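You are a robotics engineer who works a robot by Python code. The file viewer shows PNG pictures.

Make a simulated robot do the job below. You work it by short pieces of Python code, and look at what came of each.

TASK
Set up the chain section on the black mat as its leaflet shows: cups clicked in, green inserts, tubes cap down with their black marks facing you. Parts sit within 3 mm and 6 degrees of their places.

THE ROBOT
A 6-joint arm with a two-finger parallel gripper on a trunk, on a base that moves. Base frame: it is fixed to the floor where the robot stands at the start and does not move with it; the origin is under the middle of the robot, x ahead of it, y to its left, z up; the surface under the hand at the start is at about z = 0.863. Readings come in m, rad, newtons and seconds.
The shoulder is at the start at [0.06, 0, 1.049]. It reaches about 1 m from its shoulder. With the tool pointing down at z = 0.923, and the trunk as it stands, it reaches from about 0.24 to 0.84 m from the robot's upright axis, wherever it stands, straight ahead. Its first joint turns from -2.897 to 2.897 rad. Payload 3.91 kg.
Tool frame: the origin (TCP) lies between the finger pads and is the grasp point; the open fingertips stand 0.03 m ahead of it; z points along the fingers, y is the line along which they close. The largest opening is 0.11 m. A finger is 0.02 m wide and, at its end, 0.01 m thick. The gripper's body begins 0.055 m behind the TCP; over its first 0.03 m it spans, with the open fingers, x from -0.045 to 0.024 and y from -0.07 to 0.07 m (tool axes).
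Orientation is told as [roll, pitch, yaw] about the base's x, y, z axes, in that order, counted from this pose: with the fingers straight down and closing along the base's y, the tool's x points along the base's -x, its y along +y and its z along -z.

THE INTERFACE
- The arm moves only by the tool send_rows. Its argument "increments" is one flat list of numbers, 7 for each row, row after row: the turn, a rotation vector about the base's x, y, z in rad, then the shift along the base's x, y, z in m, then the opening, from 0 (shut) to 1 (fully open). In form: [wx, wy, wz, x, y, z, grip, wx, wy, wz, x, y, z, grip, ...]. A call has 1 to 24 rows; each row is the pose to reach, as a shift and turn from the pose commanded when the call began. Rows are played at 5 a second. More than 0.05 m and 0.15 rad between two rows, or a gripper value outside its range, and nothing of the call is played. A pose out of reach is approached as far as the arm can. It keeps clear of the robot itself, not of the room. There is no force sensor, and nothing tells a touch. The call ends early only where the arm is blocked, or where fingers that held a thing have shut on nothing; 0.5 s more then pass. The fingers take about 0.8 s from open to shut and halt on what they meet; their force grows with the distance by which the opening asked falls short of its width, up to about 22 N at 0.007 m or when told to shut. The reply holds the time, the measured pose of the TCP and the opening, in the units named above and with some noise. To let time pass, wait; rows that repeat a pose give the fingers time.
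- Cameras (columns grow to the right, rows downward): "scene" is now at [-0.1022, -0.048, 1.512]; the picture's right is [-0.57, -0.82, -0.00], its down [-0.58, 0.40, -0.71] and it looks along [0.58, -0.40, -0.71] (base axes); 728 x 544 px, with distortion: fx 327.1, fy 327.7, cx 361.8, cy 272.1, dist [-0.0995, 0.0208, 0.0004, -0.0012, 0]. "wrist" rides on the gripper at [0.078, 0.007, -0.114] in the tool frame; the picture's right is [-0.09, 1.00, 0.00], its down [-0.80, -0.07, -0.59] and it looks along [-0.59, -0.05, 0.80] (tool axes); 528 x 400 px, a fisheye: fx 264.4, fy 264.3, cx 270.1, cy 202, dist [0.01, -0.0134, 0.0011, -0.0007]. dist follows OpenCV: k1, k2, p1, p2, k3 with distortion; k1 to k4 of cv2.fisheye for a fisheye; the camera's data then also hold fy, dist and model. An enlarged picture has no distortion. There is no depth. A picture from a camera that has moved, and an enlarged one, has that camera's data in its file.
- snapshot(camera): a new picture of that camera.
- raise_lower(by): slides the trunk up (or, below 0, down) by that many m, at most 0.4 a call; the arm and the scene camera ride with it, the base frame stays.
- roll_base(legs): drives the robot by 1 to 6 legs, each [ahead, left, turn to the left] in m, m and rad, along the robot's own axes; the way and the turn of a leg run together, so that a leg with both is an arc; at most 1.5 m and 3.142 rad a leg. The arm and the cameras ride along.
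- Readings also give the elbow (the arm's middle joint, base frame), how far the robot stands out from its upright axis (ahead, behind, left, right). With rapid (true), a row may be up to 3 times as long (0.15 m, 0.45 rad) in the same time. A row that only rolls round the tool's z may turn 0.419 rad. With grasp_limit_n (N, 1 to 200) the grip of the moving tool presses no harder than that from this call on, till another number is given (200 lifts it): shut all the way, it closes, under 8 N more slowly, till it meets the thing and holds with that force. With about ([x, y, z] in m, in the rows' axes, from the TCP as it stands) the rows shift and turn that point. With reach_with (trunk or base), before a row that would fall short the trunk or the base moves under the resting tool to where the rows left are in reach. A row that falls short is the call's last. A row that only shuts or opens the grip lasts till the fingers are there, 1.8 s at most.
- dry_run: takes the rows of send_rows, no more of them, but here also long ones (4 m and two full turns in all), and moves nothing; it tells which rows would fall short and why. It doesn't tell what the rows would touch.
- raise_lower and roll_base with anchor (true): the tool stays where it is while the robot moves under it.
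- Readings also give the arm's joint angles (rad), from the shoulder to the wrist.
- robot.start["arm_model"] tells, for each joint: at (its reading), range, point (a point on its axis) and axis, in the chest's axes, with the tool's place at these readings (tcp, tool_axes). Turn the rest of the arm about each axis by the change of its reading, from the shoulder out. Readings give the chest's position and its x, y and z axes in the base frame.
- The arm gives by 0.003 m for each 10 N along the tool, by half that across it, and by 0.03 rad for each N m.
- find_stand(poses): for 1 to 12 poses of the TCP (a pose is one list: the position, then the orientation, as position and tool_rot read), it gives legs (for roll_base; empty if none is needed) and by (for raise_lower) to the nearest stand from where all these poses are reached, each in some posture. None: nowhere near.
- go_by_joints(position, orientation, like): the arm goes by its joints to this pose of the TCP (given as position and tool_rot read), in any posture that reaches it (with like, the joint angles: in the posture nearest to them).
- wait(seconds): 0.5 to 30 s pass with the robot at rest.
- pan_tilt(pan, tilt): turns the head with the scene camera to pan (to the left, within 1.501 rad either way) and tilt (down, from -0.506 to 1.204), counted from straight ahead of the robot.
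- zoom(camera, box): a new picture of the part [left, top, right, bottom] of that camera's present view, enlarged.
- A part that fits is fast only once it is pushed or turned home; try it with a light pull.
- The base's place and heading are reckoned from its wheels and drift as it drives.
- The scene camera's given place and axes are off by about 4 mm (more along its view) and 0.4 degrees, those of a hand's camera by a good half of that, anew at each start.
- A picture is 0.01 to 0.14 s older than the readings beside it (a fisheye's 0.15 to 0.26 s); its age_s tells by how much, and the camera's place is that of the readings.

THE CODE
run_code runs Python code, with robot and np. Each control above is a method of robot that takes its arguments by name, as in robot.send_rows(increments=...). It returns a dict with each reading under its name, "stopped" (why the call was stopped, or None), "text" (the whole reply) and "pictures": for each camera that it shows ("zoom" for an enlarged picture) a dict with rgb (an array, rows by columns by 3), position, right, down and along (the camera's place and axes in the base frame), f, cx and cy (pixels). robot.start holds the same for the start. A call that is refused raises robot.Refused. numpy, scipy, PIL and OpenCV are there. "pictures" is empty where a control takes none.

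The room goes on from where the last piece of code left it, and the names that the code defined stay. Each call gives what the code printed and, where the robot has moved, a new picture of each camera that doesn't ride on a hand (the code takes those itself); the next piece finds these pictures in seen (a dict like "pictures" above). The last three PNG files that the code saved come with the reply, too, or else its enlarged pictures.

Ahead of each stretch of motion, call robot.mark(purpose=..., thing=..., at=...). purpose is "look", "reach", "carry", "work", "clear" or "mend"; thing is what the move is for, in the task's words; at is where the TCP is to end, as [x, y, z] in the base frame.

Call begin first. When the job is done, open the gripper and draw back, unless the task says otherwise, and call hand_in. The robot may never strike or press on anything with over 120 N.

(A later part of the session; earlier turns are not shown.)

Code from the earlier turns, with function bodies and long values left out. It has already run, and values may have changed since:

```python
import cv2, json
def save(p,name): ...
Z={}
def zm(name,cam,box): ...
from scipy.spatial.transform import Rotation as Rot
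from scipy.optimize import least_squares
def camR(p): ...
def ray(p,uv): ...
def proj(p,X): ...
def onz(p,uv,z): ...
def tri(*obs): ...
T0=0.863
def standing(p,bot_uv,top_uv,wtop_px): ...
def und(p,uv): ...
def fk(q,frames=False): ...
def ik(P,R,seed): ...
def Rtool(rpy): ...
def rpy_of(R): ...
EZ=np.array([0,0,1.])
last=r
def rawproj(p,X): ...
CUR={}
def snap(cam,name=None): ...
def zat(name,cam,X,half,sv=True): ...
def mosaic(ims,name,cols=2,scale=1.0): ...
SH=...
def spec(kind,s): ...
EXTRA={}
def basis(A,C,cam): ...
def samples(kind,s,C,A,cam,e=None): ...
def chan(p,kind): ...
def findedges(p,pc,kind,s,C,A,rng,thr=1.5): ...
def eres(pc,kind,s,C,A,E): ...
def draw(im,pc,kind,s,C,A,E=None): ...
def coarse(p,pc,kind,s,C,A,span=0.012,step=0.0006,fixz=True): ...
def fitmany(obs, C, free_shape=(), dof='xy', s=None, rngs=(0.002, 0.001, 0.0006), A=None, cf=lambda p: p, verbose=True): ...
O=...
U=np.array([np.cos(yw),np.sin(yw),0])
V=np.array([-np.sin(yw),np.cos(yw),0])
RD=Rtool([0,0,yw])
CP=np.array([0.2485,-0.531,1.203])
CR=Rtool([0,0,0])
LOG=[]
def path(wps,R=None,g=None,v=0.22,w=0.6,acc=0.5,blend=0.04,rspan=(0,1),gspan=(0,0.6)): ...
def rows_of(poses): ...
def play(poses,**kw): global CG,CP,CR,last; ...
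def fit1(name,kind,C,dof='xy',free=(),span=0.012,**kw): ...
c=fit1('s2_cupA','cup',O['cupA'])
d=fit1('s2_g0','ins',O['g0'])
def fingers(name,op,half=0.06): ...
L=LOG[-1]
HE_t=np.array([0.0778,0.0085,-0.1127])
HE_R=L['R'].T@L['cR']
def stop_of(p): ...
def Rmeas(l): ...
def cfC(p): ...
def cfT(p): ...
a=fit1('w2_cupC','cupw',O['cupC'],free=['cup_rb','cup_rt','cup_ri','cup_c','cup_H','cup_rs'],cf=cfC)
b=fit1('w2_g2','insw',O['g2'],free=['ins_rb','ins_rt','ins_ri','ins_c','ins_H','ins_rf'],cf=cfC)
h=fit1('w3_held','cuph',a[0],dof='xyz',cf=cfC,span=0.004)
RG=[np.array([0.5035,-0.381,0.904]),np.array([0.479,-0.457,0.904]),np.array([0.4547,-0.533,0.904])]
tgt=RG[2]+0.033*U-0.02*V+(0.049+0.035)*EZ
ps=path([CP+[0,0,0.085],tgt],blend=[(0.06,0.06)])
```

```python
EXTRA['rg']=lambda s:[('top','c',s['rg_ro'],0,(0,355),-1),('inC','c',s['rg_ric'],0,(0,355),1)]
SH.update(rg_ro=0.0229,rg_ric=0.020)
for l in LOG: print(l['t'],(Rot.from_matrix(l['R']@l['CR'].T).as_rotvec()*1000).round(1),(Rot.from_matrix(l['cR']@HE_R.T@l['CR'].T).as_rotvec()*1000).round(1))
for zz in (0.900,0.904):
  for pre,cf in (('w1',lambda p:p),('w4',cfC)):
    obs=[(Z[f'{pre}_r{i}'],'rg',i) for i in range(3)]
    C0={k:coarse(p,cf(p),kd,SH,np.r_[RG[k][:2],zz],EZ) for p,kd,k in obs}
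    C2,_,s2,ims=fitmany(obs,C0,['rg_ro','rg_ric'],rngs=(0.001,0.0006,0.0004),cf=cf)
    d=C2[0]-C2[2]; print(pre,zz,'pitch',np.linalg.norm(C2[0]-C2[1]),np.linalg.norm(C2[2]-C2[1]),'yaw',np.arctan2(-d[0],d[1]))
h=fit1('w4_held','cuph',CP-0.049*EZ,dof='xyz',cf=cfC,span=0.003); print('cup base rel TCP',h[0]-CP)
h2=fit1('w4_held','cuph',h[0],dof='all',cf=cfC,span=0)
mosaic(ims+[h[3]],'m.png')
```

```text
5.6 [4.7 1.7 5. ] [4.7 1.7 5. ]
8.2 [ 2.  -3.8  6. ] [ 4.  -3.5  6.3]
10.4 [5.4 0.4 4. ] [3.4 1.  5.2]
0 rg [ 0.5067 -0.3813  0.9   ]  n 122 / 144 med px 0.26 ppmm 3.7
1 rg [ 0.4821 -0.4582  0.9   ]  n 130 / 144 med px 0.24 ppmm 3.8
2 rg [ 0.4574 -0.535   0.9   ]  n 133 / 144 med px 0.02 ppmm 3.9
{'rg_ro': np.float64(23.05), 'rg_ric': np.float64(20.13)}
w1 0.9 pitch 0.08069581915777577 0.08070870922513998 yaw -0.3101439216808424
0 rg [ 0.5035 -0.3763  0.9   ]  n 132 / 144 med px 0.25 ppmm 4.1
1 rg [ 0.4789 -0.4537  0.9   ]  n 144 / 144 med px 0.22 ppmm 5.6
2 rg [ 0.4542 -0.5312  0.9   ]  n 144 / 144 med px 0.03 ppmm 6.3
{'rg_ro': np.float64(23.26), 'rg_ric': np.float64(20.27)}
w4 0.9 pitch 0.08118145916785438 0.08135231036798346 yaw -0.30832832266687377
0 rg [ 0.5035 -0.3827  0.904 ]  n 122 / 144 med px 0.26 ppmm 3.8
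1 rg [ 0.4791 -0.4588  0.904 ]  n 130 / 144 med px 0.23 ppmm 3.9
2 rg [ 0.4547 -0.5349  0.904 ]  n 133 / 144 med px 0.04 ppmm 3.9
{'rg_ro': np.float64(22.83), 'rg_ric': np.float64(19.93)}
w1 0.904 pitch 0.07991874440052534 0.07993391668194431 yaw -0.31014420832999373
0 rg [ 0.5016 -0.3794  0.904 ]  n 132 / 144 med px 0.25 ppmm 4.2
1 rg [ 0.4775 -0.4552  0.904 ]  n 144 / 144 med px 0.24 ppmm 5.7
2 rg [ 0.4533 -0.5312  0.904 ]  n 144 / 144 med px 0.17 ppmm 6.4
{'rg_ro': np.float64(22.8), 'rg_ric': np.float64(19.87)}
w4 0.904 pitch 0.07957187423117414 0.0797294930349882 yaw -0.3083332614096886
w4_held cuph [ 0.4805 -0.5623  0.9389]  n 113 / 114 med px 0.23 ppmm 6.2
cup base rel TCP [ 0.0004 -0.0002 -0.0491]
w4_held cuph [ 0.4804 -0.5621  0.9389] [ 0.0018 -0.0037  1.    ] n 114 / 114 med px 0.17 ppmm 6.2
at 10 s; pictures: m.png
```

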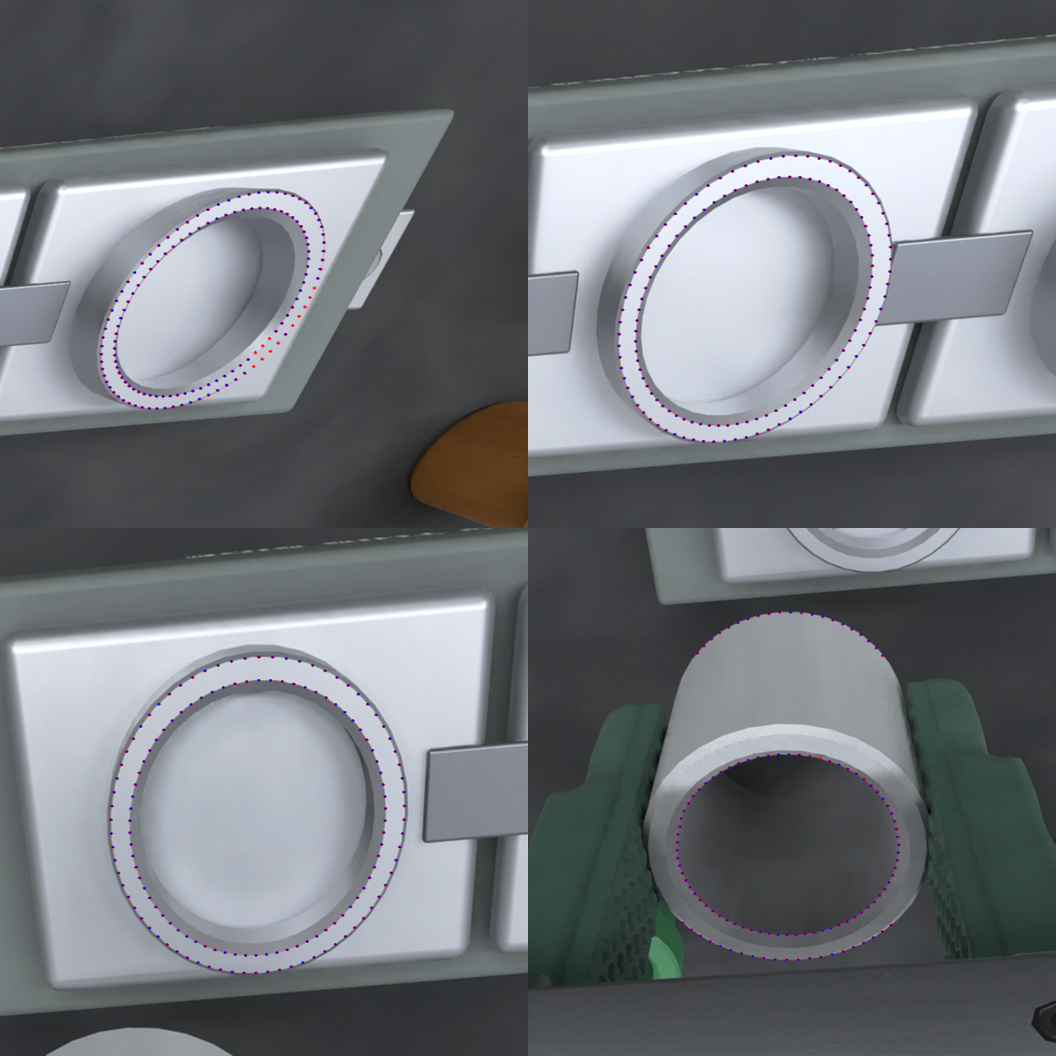

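```python
SH.update(rg_ro=0.0229,rg_ric=0.01995)
yw=-0.309;U=np.array([np.cos(yw),np.sin(yw),0]);V=np.array([-np.sin(yw),np.cos(yw),0])
RG=[np.array([0.4535,-0.5312,0.9032])+V*0.08*(2-i) for i in range(3)]
_fe=findedges
def findedges(p,pc,kind,s,C,A,rng,thr=1.5):
    E=_fe(p,pc,kind,s,C,A,rng,thr)
    if 'mask' in p and not kind.endswith('h'):
        m=np.clip(np.round(E['m']).astype(int),0,np.array(p['mask'].shape[::-1])-1); E['ok']&=p['mask'][m[:,1],m[:,0]]==0
    return E
def cyl(c,a,r,h0,h1):
    a=np.array(a,float);e1=np.cross(a,[0,1.,0.01]);e1/=np.linalg.norm(e1);e2=np.cross(a,e1);t=np.linspace(0,2*np.pi,48)
    ring=r*(np.outer(np.cos(t),e1)+np.outer(np.sin(t),e2)); return np.vstack([c+a*h0+ring,c+a*h1+ring])
def boxp(x,y,z): return np.array([[a,b,c] for a in x for b in y for c in z])
def addmask(p,solids=()):
    op=stop_of(p)['op']/2; m=np.zeros(p['rgb'].shape[:2],np.uint8); pc=cfT(p)
    sol=list(solids)+[boxp((-0.045,0.026),(-0.072,0.072),(-0.06,-0.055))]
    for s in (-1,1): sol+=[boxp((-0.011,0.011),(s*op,s*(op+0.013)),(-0.05,0.031)),boxp((-0.011,0.012),(s*op,s*(op+0.021)),(-0.05,0.006))]
    for X in sol:
        uv=np.clip(proj(pc,X),-2e4,2e4).astype(np.int32); cv2.fillConvexPoly(m,cv2.convexHull(uv),1)
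    p['mask']=cv2.dilate(m,np.ones((7,7),np.uint8))
def fitshift(obs,rngs=(0.0015,0.0008,0.0004),cf=cfC,d0=np.zeros(3),zw=0.3):
    # obs: (picture, kind, nominal place); one common shift
    d=np.array(d0,float);pcs=[cf(p) for p,_,_ in obs]
    for rg in rngs:
        Es=[findedges(p,pc,kd,SH,C+d,EZ,rg) for (p,kd,C),pc in zip(obs,pcs)]
        f=lambda x:np.concatenate([eres(pc,kd,SH,C+d+x*1e-3,EZ,E) for (p,kd,C),pc,E in zip(obs,pcs,Es)]+[x*zw])
        so=least_squares(f,np.zeros(3),loss='cauchy',f_scale=max(0.7,rg*1500)); d=d+so.x*1e-3
    ims=[]
    for (p,kd,C),pc,E in zip(obs,pcs,Es): ims.append(draw(p['rgb'].astype(np.uint8).copy(),pc,kd,SH,C+d,EZ,E))
    print('shift mm',(d*1000).round(2),'n',[int(E['ok'].sum()) for E in Es],'med px %.2f'%np.median(np.abs(so.fun)))
    return d,ims
N=[4]
def look_cup(i,others=(),off=0.049,show=True):
    N[0]+=1;n=f'w{N[0]}'
    zat(n+'_held','wrist',CP+[0,0,-0.012],0.042,False)
    h=fit1(n+'_held','cuph',CP-off*EZ,dof='xyz',cf=cfC,span=0.002,verbose=False); h=fit1(n+'_held','cuph',h[0],dof='all',cf=cfC,span=0,rngs=(0.0006,0.0004))
    Rm=Rmeas(LOG[-1]); ct=Rm.T@(h[0]-CP); at=Rm.T@h[1]
    obs=[]
    for k in (i,)+tuple(others):
        p=zat(n+f'_r{k}','wrist',RG[k],0.036,False); addmask(p,[cyl(ct,at,0.0223,0.0105,0.055),cyl(ct,at,0.018,0,0.011)]); obs.append((p,'rg',RG[k]))
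    d,ims=fitshift(obs,d0=look_cup.d); look_cup.d=d
    rel=h[0]-(RG[i]+d); print('cup in tool',(ct*1000).round(2),'cup foot rel. ring top mm',(rel*1000).round(2))
    if show: mosaic([h[3]]+ims+[CUR['wrist']['rgb']],'m.png')
    return rel
look_cup.d=np.zeros(3)
tgt=RG[2]+[-0.0004,0.0002,0.0491+0.005]
r=play(path([tgt+[0,0,0.015],tgt],v=0.1))
rel=look_cup(2,(1,0))
```

```text
t 11.6 rows 4 stopped None cmd [ 0.4531 -0.531   0.9573] err mm [-0.5  1.  -0.2] mrad [5.4 0.4 4. ] open 0.0427 q [0.44, 0.777, 0.0, 1.328, 0.003, 1.037, -0.138] cam in cmd tool [  76.5    7.5 -115.3] trunk [-0.464, 0.076]
w5_held cuph [ 0.4534 -0.5311  0.9081] [ 0.0018 -0.004   1.    ] n 114 / 114 med px 0.18 ppmm 6.2
shift mm [ 0.42 -1.35 -1.38] n [53, 136, 124] med px 0.23
cup in tool [-0.46 -0.18 49.18] cup foot rel. ring top mm [-0.49  1.48  6.29]
at 12 s; pictures: scene, m.png
```

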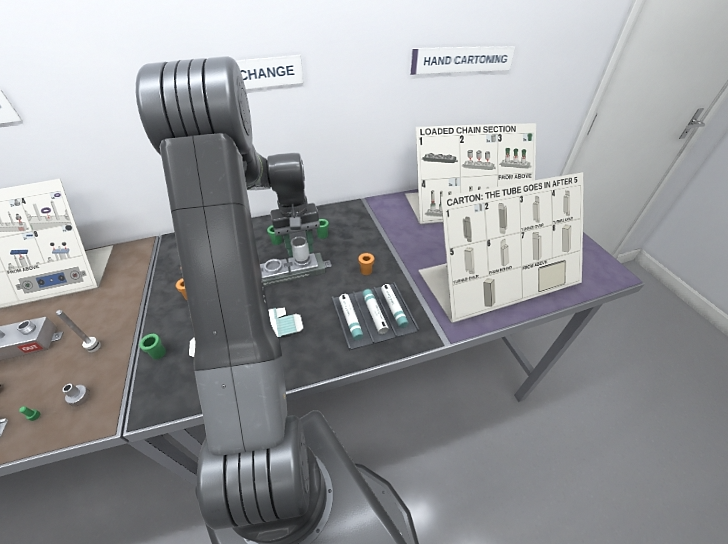

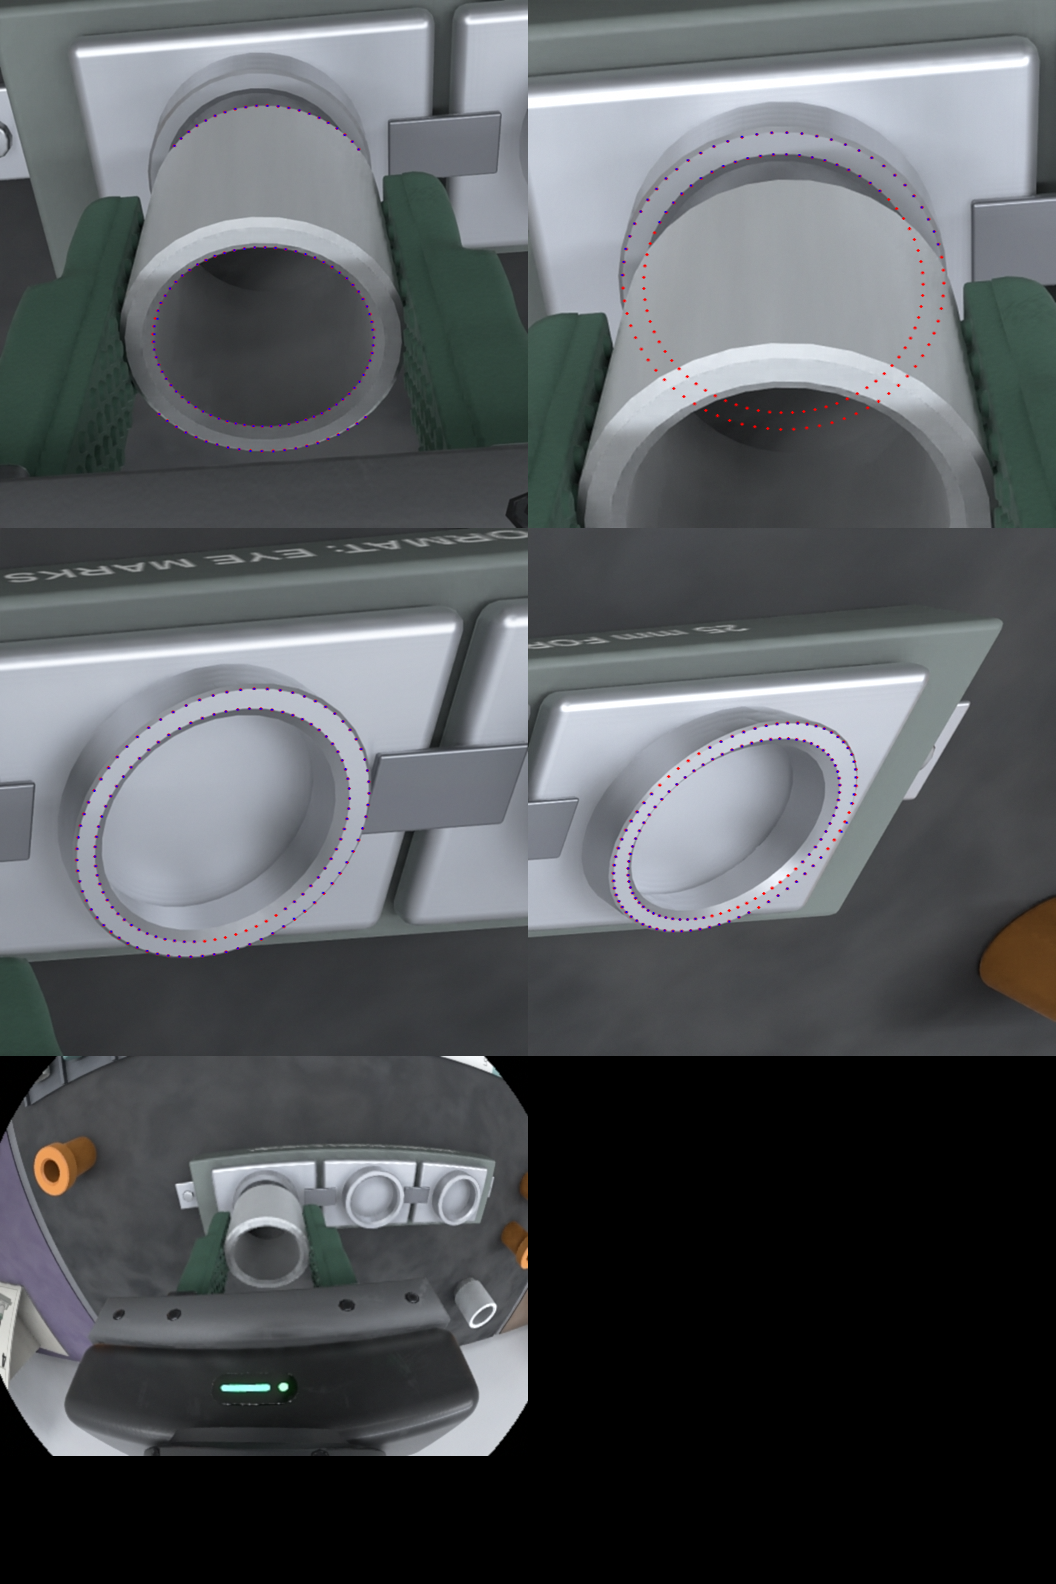

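```python
p0=CP-[rel[0],rel[1],0]; zt=CP[2]-rel[2]   # TCP height with the foot level with the rim
ps=[(np.r_[p0[:2],z],CR,0.0) for z in (zt+0.003,zt,zt-0.003,zt-0.007,zt-0.011)]
r=play(ps)
rel=look_cup(2,(1,0))
```

```text
t 13.1 rows 5 stopped None cmd [ 0.4536 -0.5325  0.94  ] err mm [0.1 1.9 0.4] mrad [3.2 0.1 4. ] open 0.0427 q [0.44, 0.803, 0.0, 1.339, 0.0, 1.0, -0.138] cam in cmd tool [  76.1    8.3 -114.8] trunk [-0.464, 0.076]
w6_held cuph [ 0.4523 -0.532   0.893 ] [-0.0007 -0.0007  1.    ] n 96 / 114 med px 0.33 ppmm 6.3
shift mm [ 0.57 -1.48 -1.8 ] n [0, 136, 122] med px 0.04
cup in tool [ 1.3  -0.   47.05] cup foot rel. ring top mm [-1.79  0.71 -8.44]
at 13 s; pictures: scene, m.png
```

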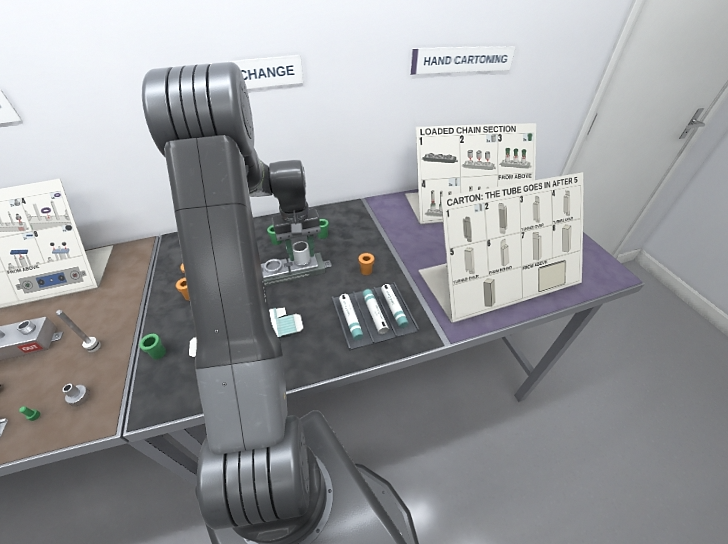

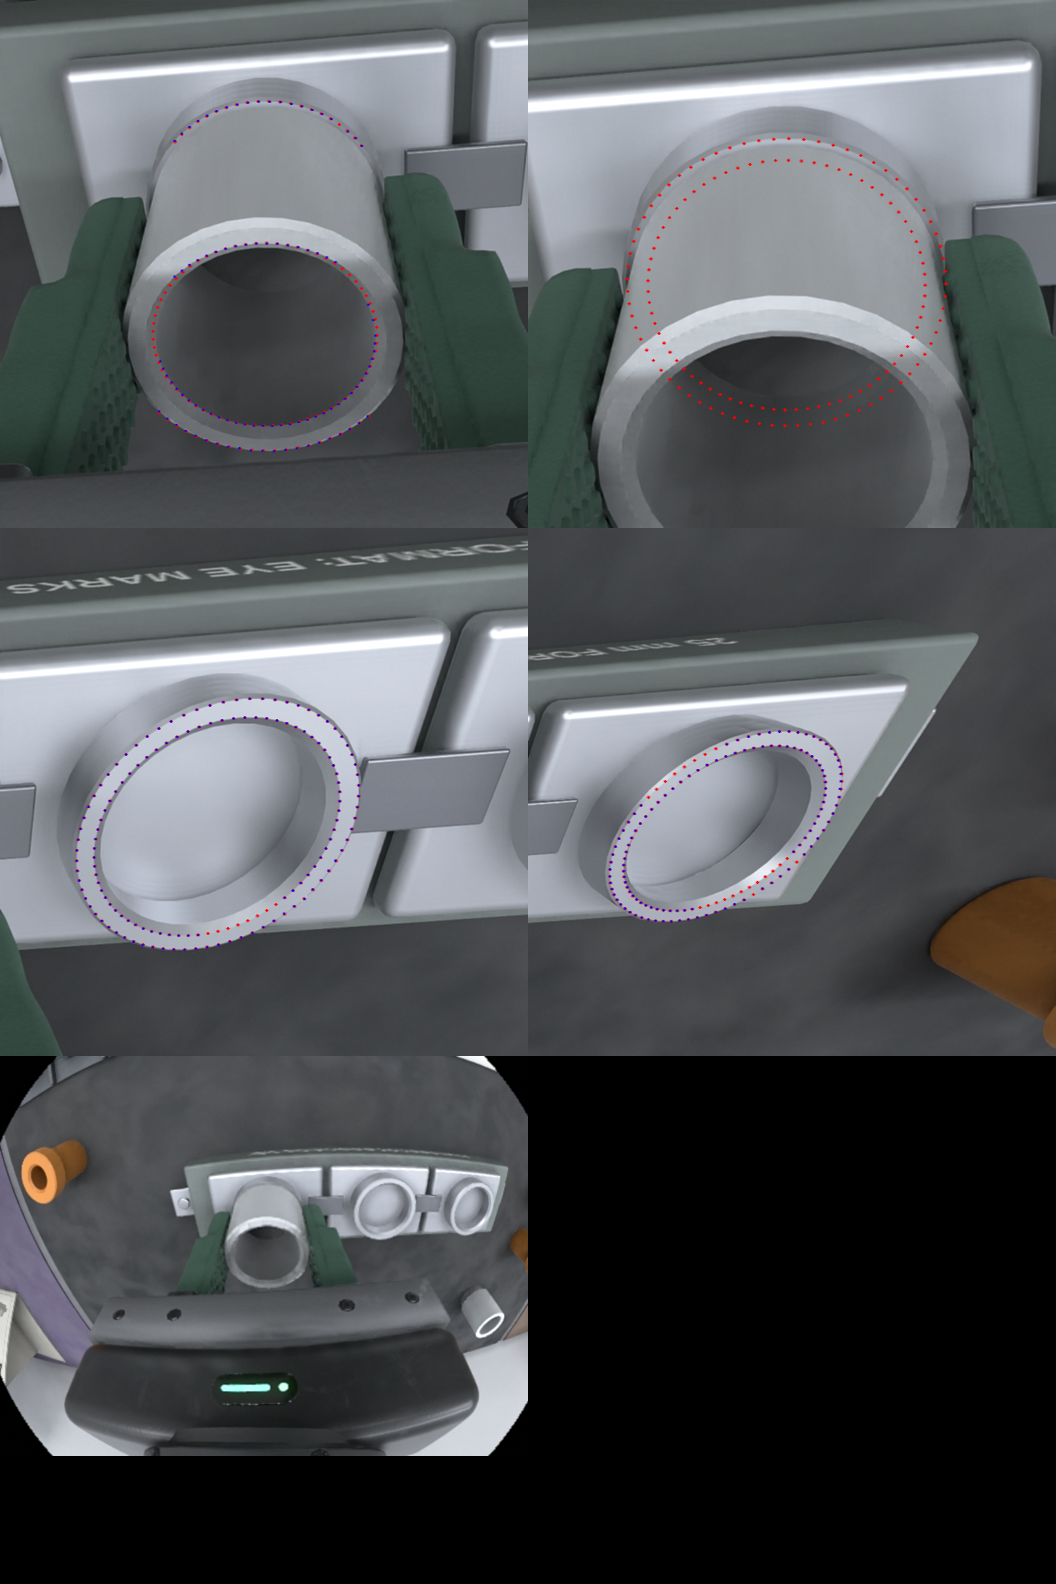

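```python
EXTRA['cupth']=lambda s:[('top','c',s['cup_rt'],s['cup_H'],(110,250),-1),('inF','c',s['cup_ri'],s['cup_H']-s['cup_c'],(0,355),1)]
def look_seated(i,others=(),ct0=None,kinds=None,scene=True):
    N[0]+=1;n=f'w{N[0]}';Rm=Rmeas(LOG[-1])
    zat(n+'_held','wrist',CP+[0,0,-0.003],0.032,False)
    h=fit1(n+'_held','cupth',CP+Rm@ct0,dof='xyz',cf=cfC,span=0.002,rngs=(0.001,0.0005,0.0003)); ct=Rm.T@(h[0]-CP)
    obs=[]
    for k in others:
        kd=(kinds or {}).get(k,'rg'); C=RG[k]+(0 if kd=='rg' else -SEAT)*EZ
        p=zat(n+f'_r{k}','wrist',RG[k]+(0 if kd=='rg' else 0.035)*EZ,0.036,False); addmask(p); obs.append((p,kd,C))
    d,ims=fitshift(obs,d0=look_seated.d0(),rngs=(0.0015,0.0012,0.0008,0.0004))
    rel=h[0]-(RG[i]+d); print('cup in tool',(ct*1000).round(2),'cup foot rel. ring top mm',(rel*1000).round(2))
    snap('scene'); s=zat(n+'_s','scene',RG[i]+[0,0.006,0.01],0.05,False)
    return rel,ct,[h[3],ims[0],s['rgb'][:528,100:628]]
SEAT=0.0105
look_seated.d0=lambda: np.r_[look_cup.d[:2],CP[2]-last['position'][2]-0.001]
ct0=np.array([-0.00046,-0.00018,0.04918])
_,_,i1=look_seated(2,(1,0),ct0)
robot.mark(purpose='work',thing='press the right cup home',at=(CP-0.001*EZ).tolist())
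p0=CP.copy()
r=play([(p0-dz*EZ,CR,0.0) for dz in (0.003,0.006,0.008)])
_,ct,i2=look_seated(2,(1,0),ct0)
mosaic(i1+i2,'m.png',3)
```

```text
w7_held cupth [ 0.454  -0.5326  0.891 ]  n 99 / 101 med px 0.23 ppmm 8.1
shift mm [ 0.57 -1.48 -1.8 ] n [135, 121] med px 0.02
cup in tool [-0.53 -0.15 49.03] cup foot rel. ring top mm [ -0.08   0.03 -10.43]
t 13.8 rows 3 stopped None cmd [ 0.4536 -0.5325  0.932 ] err mm [0.1 1.9 8.4] mrad [-1.   0.3  3. ] open 0.0427 q [0.442, 0.806, 0.0, 1.335, 0.0, 1.0, -0.138] cam in cmd tool [  76.3    8.3 -122.8] trunk [-0.464, 0.076]
w8_held cupth [ 0.454  -0.5327  0.8828]  n 99 / 101 med px 0.24 ppmm 8.5
shift mm [ 0.47 -1.34 -9.5 ] n [135, 121] med px 0.04
cup in tool [-0.51 -0.09 49.16] cup foot rel. ring top mm [  0.03  -0.16 -10.85]
at 14 s; pictures: scene, m.png
```

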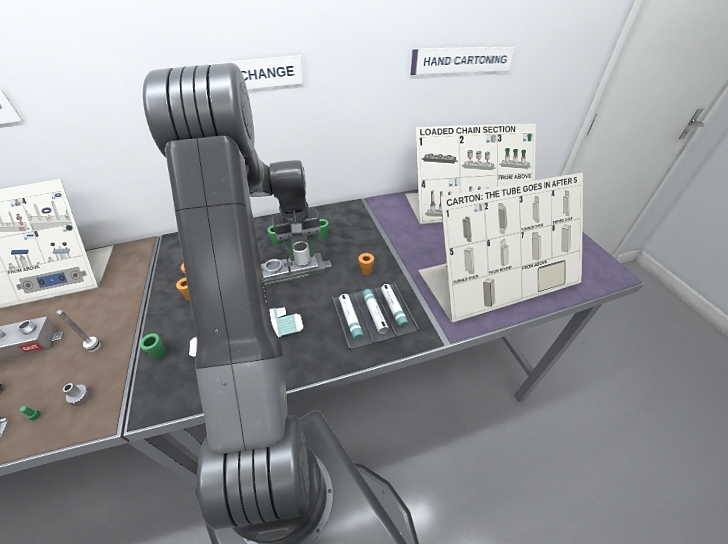

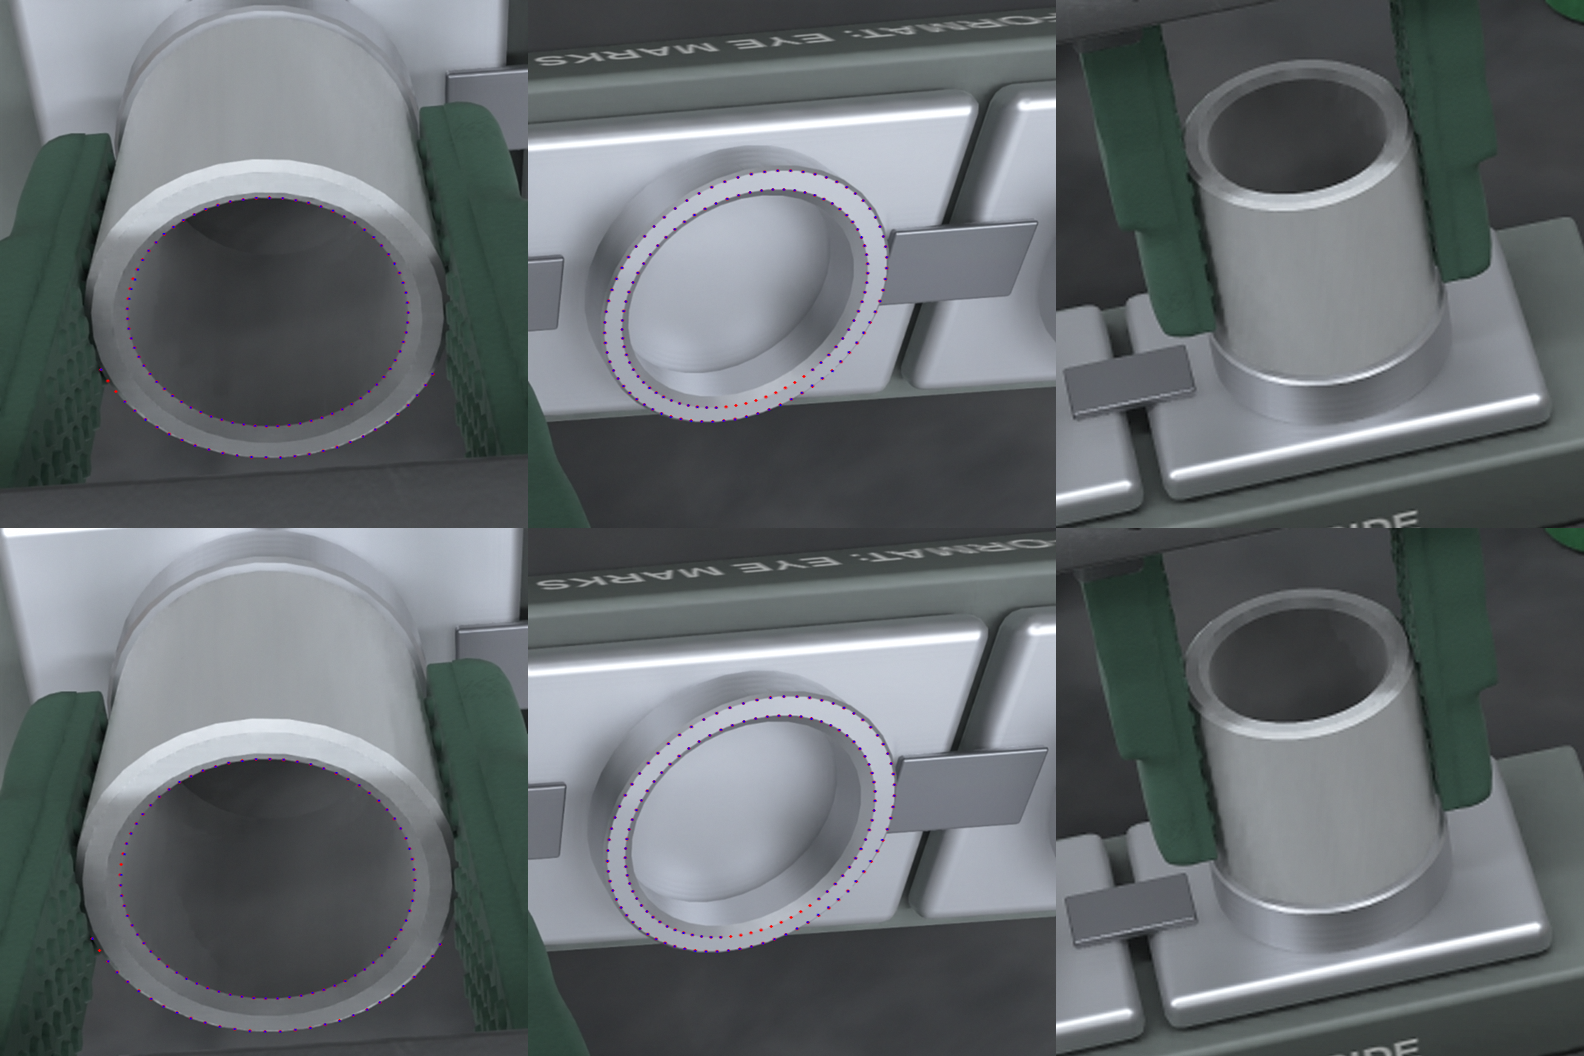

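```python
robot.mark(purpose='work',thing='light pull on the right cup',at=(p0+0.002*EZ).tolist())
r=play([(p0+dz*EZ,CR,0.0) for dz in (-0.003,0.001,0.002)])
_,ct,i3=look_seated(2,(1,0),ct0)
mosaic(i3,'m.png',3)
```

```text
t 14.5 rows 3 stopped None cmd [ 0.4536 -0.5325  0.942 ] err mm [ 0.1  1.9 -1.6] mrad [ 1.  -0.3  3. ] open 0.0427 q [0.44, 0.803, 0.0, 1.34, 0.0, 1.0, -0.138] cam in cmd tool [  76.1    8.3 -112.8] trunk [-0.464, 0.076]
w9_held cupth [ 0.454  -0.5327  0.8929]  n 98 / 101 med px 0.24 ppmm 8.0
shift mm [ 0.43 -1.32  0.66] n [135, 121] med px 0.03
cup in tool [-0.5  -0.13 49.07] cup foot rel. ring top mm [  0.05  -0.15 -10.92]
at 15 s; pictures: scene, m.png
```

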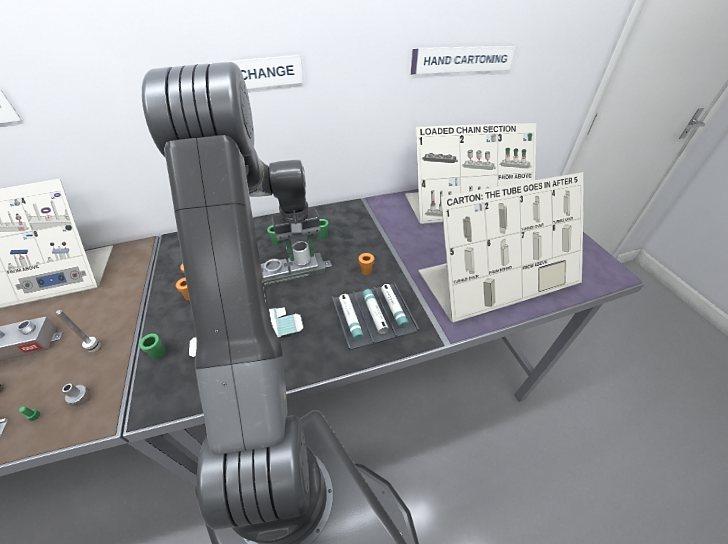

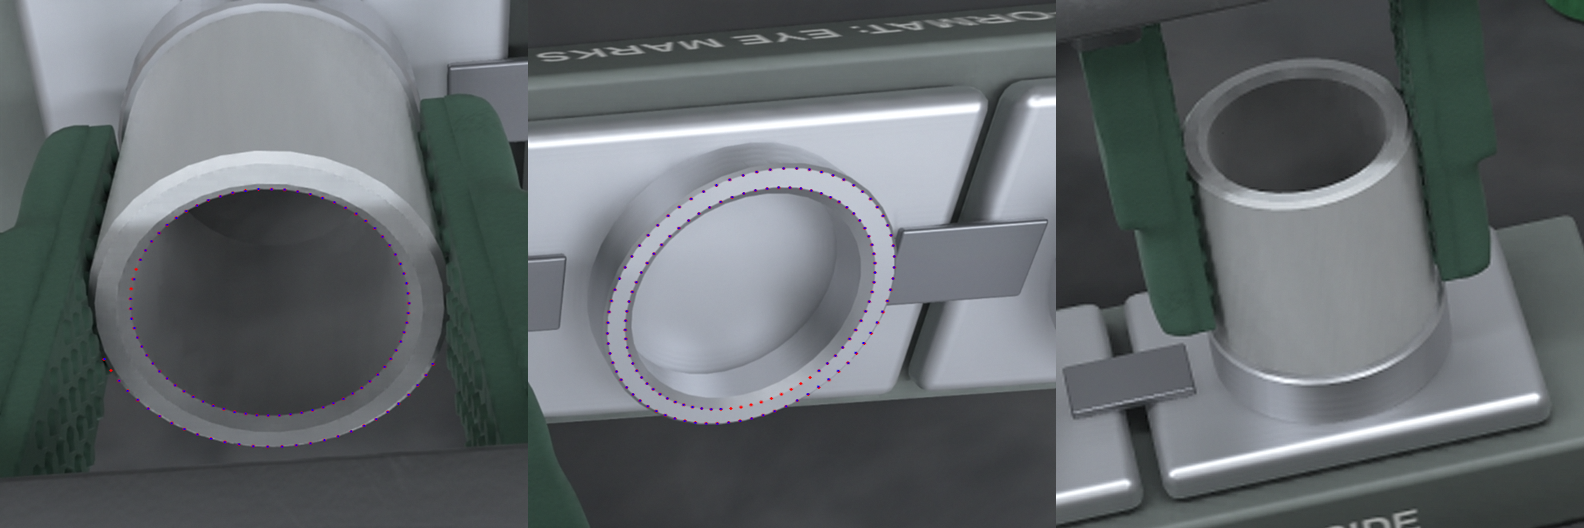

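```python
r=play([(p0+dz*EZ,CR,0.0) for dz in (0.0035,)])
_,ct,i3=look_seated(2,(1,0),ct0)
mosaic(i3,'m.png',3,0.7)
```

```text
t 15.0 rows 1 stopped None cmd [ 0.4536 -0.5325  0.9435] err mm [ 0.1  1.9 -3.1] mrad [ 1.  -0.3  3. ] open 0.0427 q [0.442, 0.801, 0.0, 1.34, 0.0, 1.0, -0.14] cam in cmd tool [  76.     8.3 -111.4] trunk [-0.464, 0.076]
w10_held cupth [ 0.454  -0.5327  0.8944]  n 99 / 101 med px 0.21 ppmm 7.9
shift mm [ 0.41 -1.31  2.15] n [135, 121] med px 0.07
cup in tool [-0.54 -0.13 49.12] cup foot rel. ring top mm [  0.09  -0.18 -10.96]
at 15 s; pictures: scene, m.png
```

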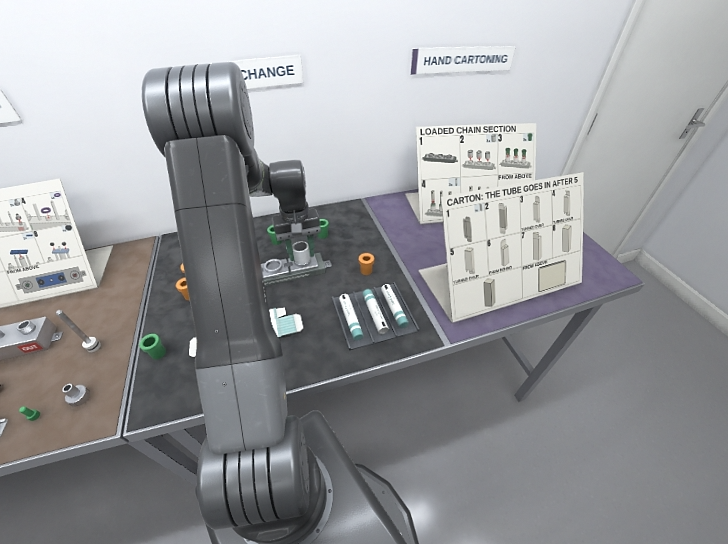

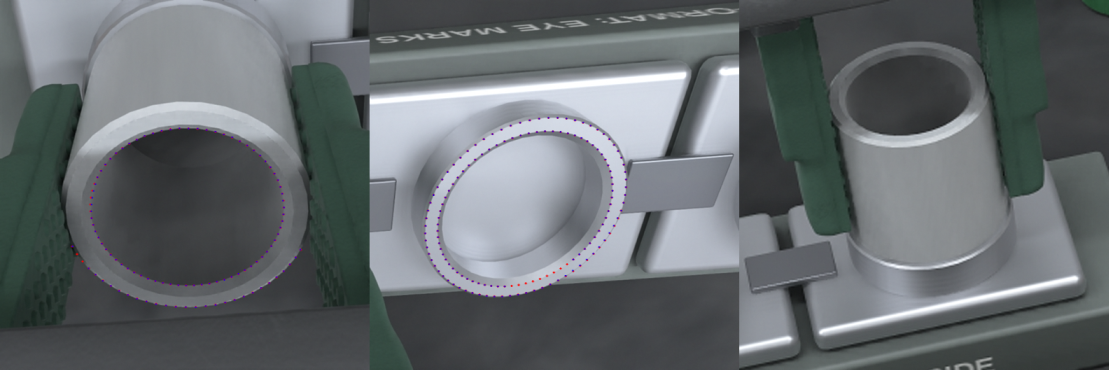

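```python
SEAT=0.0109
BIAS=np.array([-0.0015,-0.007,0])
def release_and_go(name,thing,zh,zg,g=0.57,zc=1.005,R=None):
    robot.mark(purpose='clear',thing=name,at=[CP[0],CP[1],zc])
    play([(CP.copy(),CR,g)])
    tgt=np.r_[(O[thing[0]]+BIAS)[:2],zh]
    robot.mark(purpose='reach',thing=thing[1],at=[tgt[0],tgt[1],zg])
    return play(path([np.r_[CP[:2],zc+0.01],np.r_[tgt[:2],zc],tgt],R,g,blend=[(0.025,0.05),(0.06,0.04)]))
def look_pick(key,kind):
    N[0]+=1;n=f'w{N[0]}_{key}'
    p=zat(n,'wrist',np.r_[CP[:2],T0+0.035],0.04,False); addmask(p)
    a=fit1(n,kind,np.r_[CP[:2],T0],cf=cfC,span=0.008,verbose=False); a=fit1(n,kind,a[0],dof='xyz',cf=cfC,span=0,rngs=(0.001,0.0005))
    print('offset from hand mm',((a[0]-CP)*1000).round(1)); mosaic([a[3],CUR['wrist']['rgb']],'m.png'); return a[0]
r=release_and_go('right cup',('cupB','cup (middle one)'),0.965,0.912)
cB=look_pick('cupB','cupw')
```

```text
t 16.3 rows 1 stopped None cmd [ 0.4536 -0.5325  0.9435] err mm [0.1 0.8 0.8] mrad [ 3.1  3.2 -0. ] open 0.0624 q [0.442, 0.799, 0.0, 1.337, 0.0, 1.007, -0.134] cam in cmd tool [  76.6    8.5 -114.8] trunk [-0.464, 0.076]
t 18.7 rows 10 stopped None cmd [ 0.6664 -0.4245  0.965 ] err mm [0.1 2.2 1. ] mrad [1.2 3.8 0. ] open 0.0624 q [0.173, 1.1, 0.0, 0.658, 0.002, 1.386, 0.134] cam in cmd tool [  77.    10.  -116.1] trunk [-0.464, 0.076]
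w11_cupB cupw [ 0.6672 -0.4275  0.8595]  n 154 / 154 med px 0.06 ppmm 6.4
offset from hand mm [   0.7   -3.  -105.5]
at 19 s; pictures: scene, m.png
```

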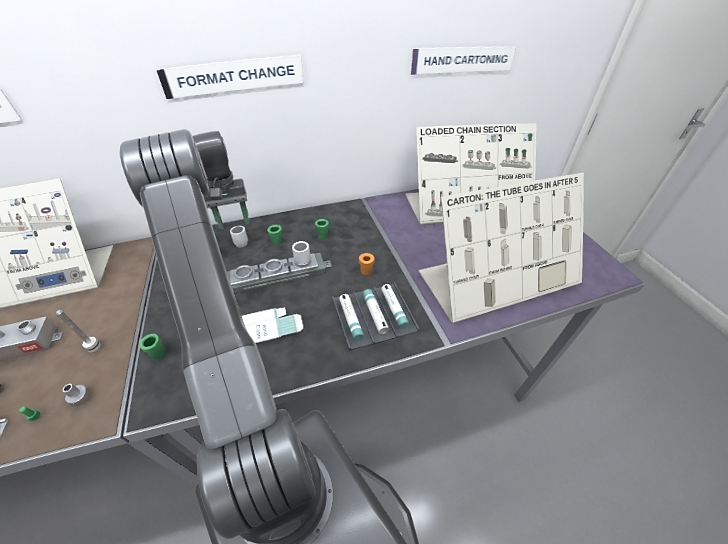

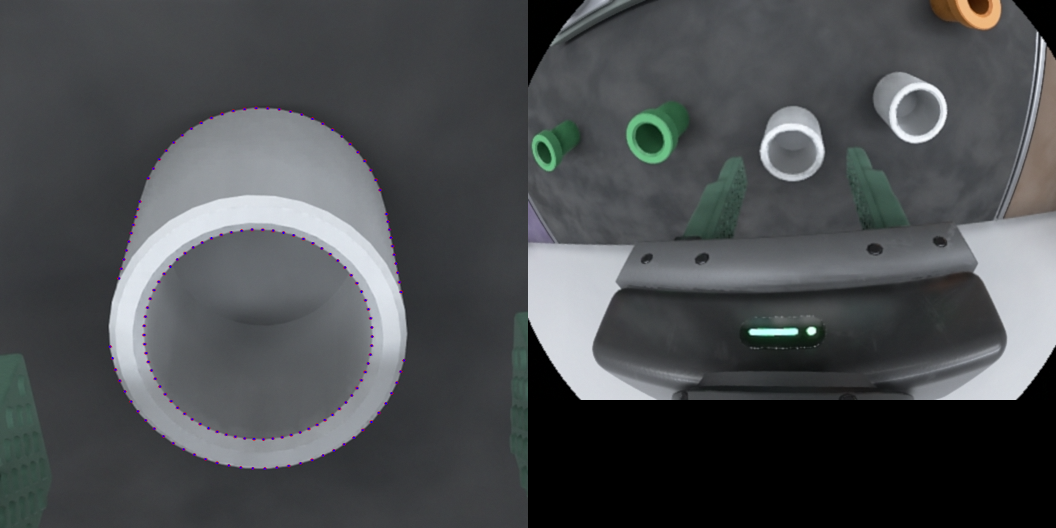

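```python
OW={}
for key,kd in (('cupA','cupw'),('g1','insw')):
    p=zat('w11_'+key,'wrist',O[key]+BIAS+0.033*EZ,0.042,False); addmask(p)
    a=fit1('w11_'+key,kd,O[key]+BIAS-0.0035*EZ,cf=cfC,span=0.008,verbose=False); a=fit1('w11_'+key,kd,a[0],dof='xyz',cf=cfC,span=0,rngs=(0.001,0.0005)); OW[key]=a[0]
def grip_at(c,off,**kw):
    tgt=c+off*EZ
    ps=path([tgt+[0,0,0.03],tgt],v=0.1)+[(tgt,CR,0.0)]
    return play(ps,**kw)
def held_cup():
    N[0]+=1;n=f'w{N[0]}_held'; zat(n,'wrist',CP+[0,0,-0.005],0.04,False)
    h=fit1(n,'cuph',CP-0.049*EZ,dof='xyz',cf=cfC,span=0.004,verbose=False); h=fit1(n,'cuph',h[0],dof='all',cf=cfC,span=0,rngs=(0.0006,0.0004))
    print('cup base rel TCP',((h[0]-CP)*1000).round(2)); return h
r=grip_at(cB,0.049); h=held_cup()
assert 0.041<r['opening']<0.045 and not r['stopped'] and np.linalg.norm(h[1][:2])<0.02
tgt=RG[1]+np.array([0.0004,-0.0015,-0.0015])-(h[0]-CP)+0.007*EZ
robot.mark(purpose='carry',thing='cup into the middle socket of the chain section',at=(tgt-0.018*EZ).tolist())
r=play(path([np.r_[CP[:2],0.99],np.r_[tgt[:2],0.99],tgt],blend=[(0.055,0.06),(0.05,0.025)],v=0.2))
rel=look_cup(1,(0,))
```

```text
w11_cupA cupw [ 0.6699 -0.3349  0.8595]  n 154 / 154 med px 0.07 ppmm 5.1
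w11_g1 insw [ 0.6116 -0.523   0.86  ]  n 159 / 159 med px 0.24 ppmm 4.8
t 21.5 rows 5 stopped None cmd [ 0.6672 -0.4275  0.9085] err mm [-0.8  2.  -1.9] mrad [ 0.  0. -2.] open 0.0433 q [0.18, 1.161, 0.0, 0.705, 0.0, 1.274, 0.129] cam in cmd tool [  78.     8.2 -113. ] trunk [-0.464, 0.076]
w12_held cuph [ 0.6677 -0.4278  0.8626] [-0.0025  0.0029  1.    ] n 107 / 114 med px 0.14 ppmm 6.4
cup base rel TCP [  0.54  -0.33 -45.98]
t 23.7 rows 9 stopped None cmd [ 0.4777 -0.4562  0.9547] err mm [ 0.1  1.1 -0.2] mrad [ 0.  0. -2.] open 0.0433 q [0.295, 0.757, 0.0, 1.382, -0.002, 1.0, 0.014] cam in cmd tool [  76.5    7.5 -114.6] trunk [-0.464, 0.076]
w13_held cuph [ 0.4783 -0.4565  0.9085] [-0.0023  0.002   1.    ] n 113 / 114 med px 0.21 ppmm 6.3
shift mm [ 0.62 -0.04 -0.01] n [56, 137] med px 0.30
cup in tool [-0.69 -0.21 46.14] cup foot rel. ring top mm [-0.19 -1.48  5.35]
at 24 s; pictures: scene, m.png
```

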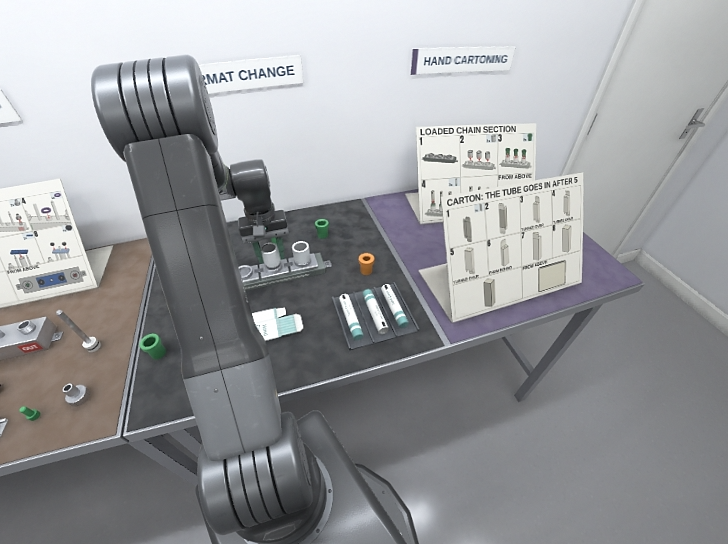

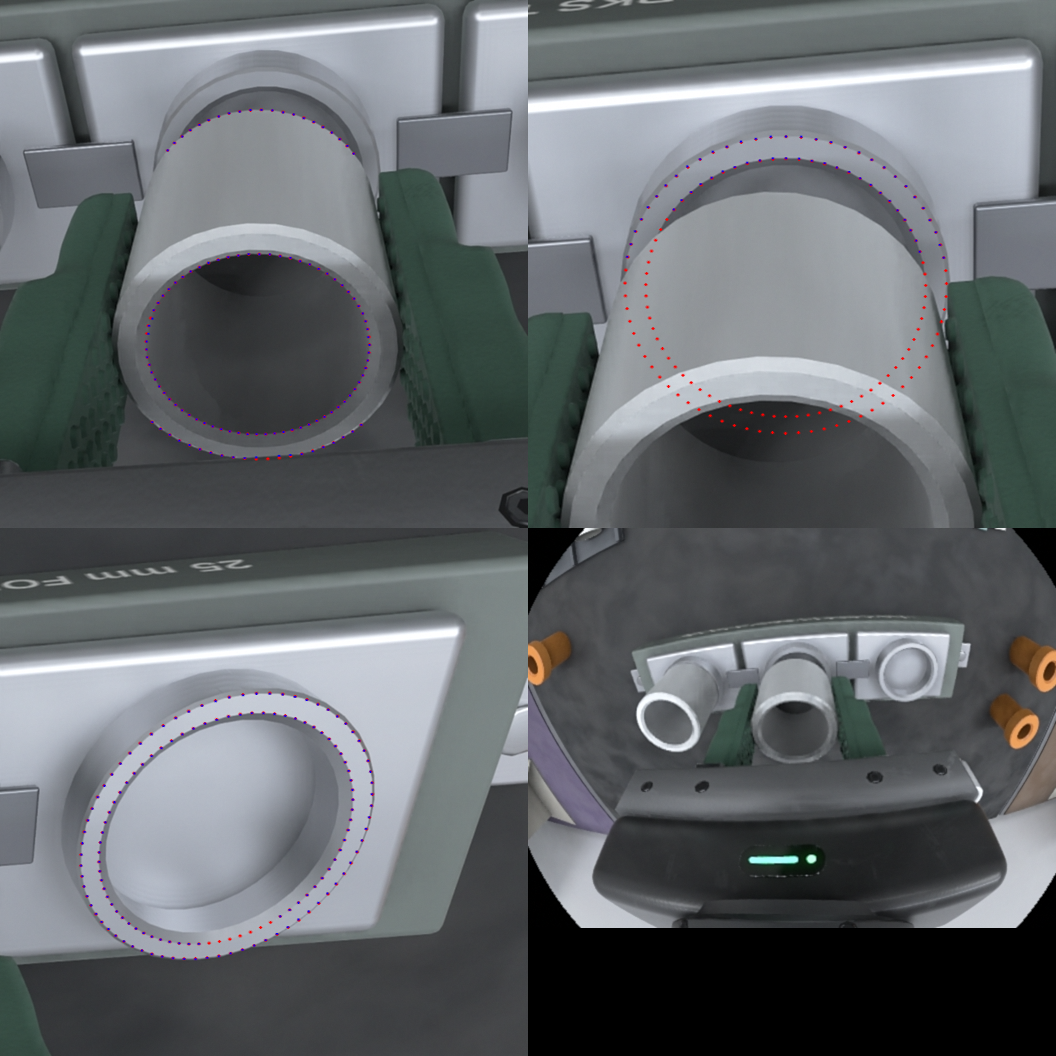

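```python
print(CUR['wrist']['position'],CUR['wrist']['age_s']); p=snap('wrist'); print(p['position'],p['age_s'])
rel=look_cup(1,(0,),off=0.046,show=False)
for k in Z:
    if k.startswith(('w11','w12','w13','w14','w5')): print(k,Z[k]['position'],Z[k]['age_s'])
```

```text
[ 0.407  -0.4259  1.0693] 0.157
[ 0.407  -0.4259  1.0693] 0.157
w14_held cuph [ 0.4783 -0.4565  0.9085] [-0.0024  0.0018  1.    ] n 113 / 114 med px 0.20 ppmm 6.3
shift mm [ 0.63 -0.04 -0.03] n [56, 137] med px 0.34
cup in tool [-0.69 -0.2  46.14] cup foot rel. ring top mm [-0.2  -1.48  5.37]
w5_held [ 0.3825 -0.5007  1.0726] 0.165
w5_r2 [ 0.3825 -0.5007  1.0726] 0.165
w5_r1 [ 0.3825 -0.5007  1.0726] 0.165
w5_r0 [ 0.3825 -0.5007  1.0726] 0.165
w11_cupB [ 0.596  -0.3917  1.0811] 0.183
w11_cupA [ 0.596  -0.3917  1.0811] 0.183
w11_g1 [ 0.596  -0.3917  1.0811] 0.183
w12_held [ 0.5953 -0.3961  1.0215] 0.18
w13_held [ 0.407  -0.4259  1.0693] 0.157
w13_r1 [ 0.407  -0.4259  1.0693] 0.157
w13_r0 [ 0.407  -0.4259  1.0693] 0.157
w14_held [ 0.407  -0.4259  1.0693] 0.157
w14_r1 [ 0.407  -0.4259  1.0693] 0.157
w14_r0 [ 0.407  -0.4259  1.0693] 0.157
at 24 s; pictures: 127_zoom.png, 128_zoom.png, 129_zoom.png
```

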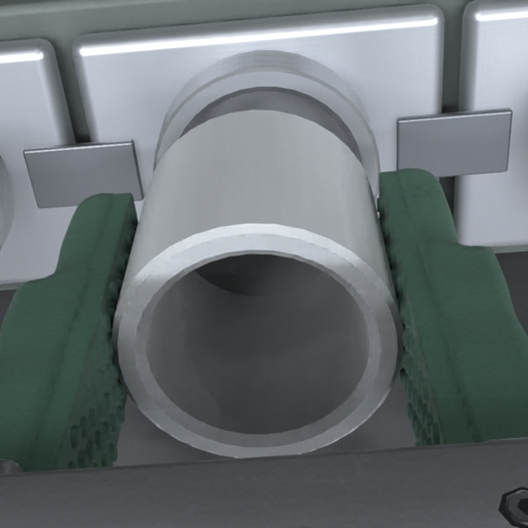

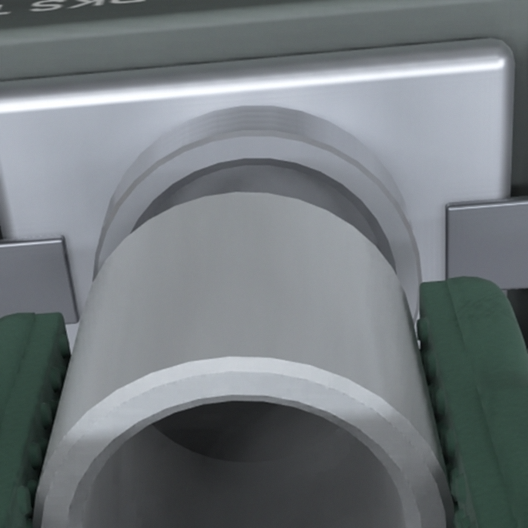

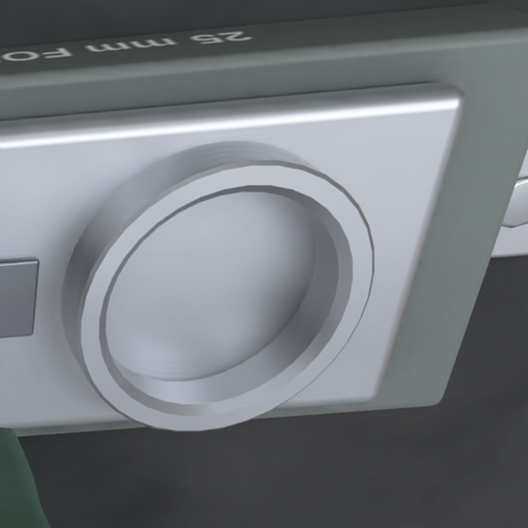

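```python
def insert_cup(rel,name):
    p0=CP-[rel[0],rel[1],0]; zt=CP[2]-rel[2]
    r=play([(np.r_[p0[:2],zt+dz],CR,0.0) for dz in (0.003,0,-0.0035,-0.0075,-0.011)])
    e=r['position'][2]-CP[2]
    if e>0.004 or r['stopped']: print('NOT IN'); return None
    p0=CP.copy()
    robot.mark(purpose='work',thing=f'press the {name} home',at=p0.tolist())
    play([(p0-dz*EZ,CR,0.0) for dz in (0.003,0.006,0.008)])
    return p0
ct0=np.array([-0.00069,-0.0002,0.04614])
p0=insert_cup(rel,'middle cup')
_,ct,i2=look_seated(1,(0,),ct0)
mosaic(i2,'m.png',3)
```

```text
t 25.0 rows 5 stopped None cmd [ 0.4779 -0.4547  0.9383] err mm [-0.4  1.   0.7] mrad [-2.8 -2.3 -0. ] open 0.0433 q [0.291, 0.778, 0.0, 1.396, -0.002, 0.962, 0.017] cam in cmd tool [  77.3    6.9 -114.1] trunk [-0.464, 0.076]
t 25.8 rows 3 stopped None cmd [ 0.4779 -0.4547  0.9303] err mm [ 0.5 -0.8  7.4] mrad [-1.3 -0.7  2. ] open 0.0433 q [0.293, 0.785, 0.0, 1.389, -0.002, 0.965, 0.016] cam in cmd tool [  76.3    7.  -122.5] trunk [-0.464, 0.076]
w15_held cupth [ 0.4784 -0.455   0.8842]  n 94 / 101 med px 0.16 ppmm 8.6
shift mm [ 0.34  0.24 -7.95] n [135] med px 0.03
cup in tool [-0.56 -0.08 46.16] cup foot rel. ring top mm [  0.28  -0.22 -11.1 ]
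at 26 s; pictures: scene, m.png
```

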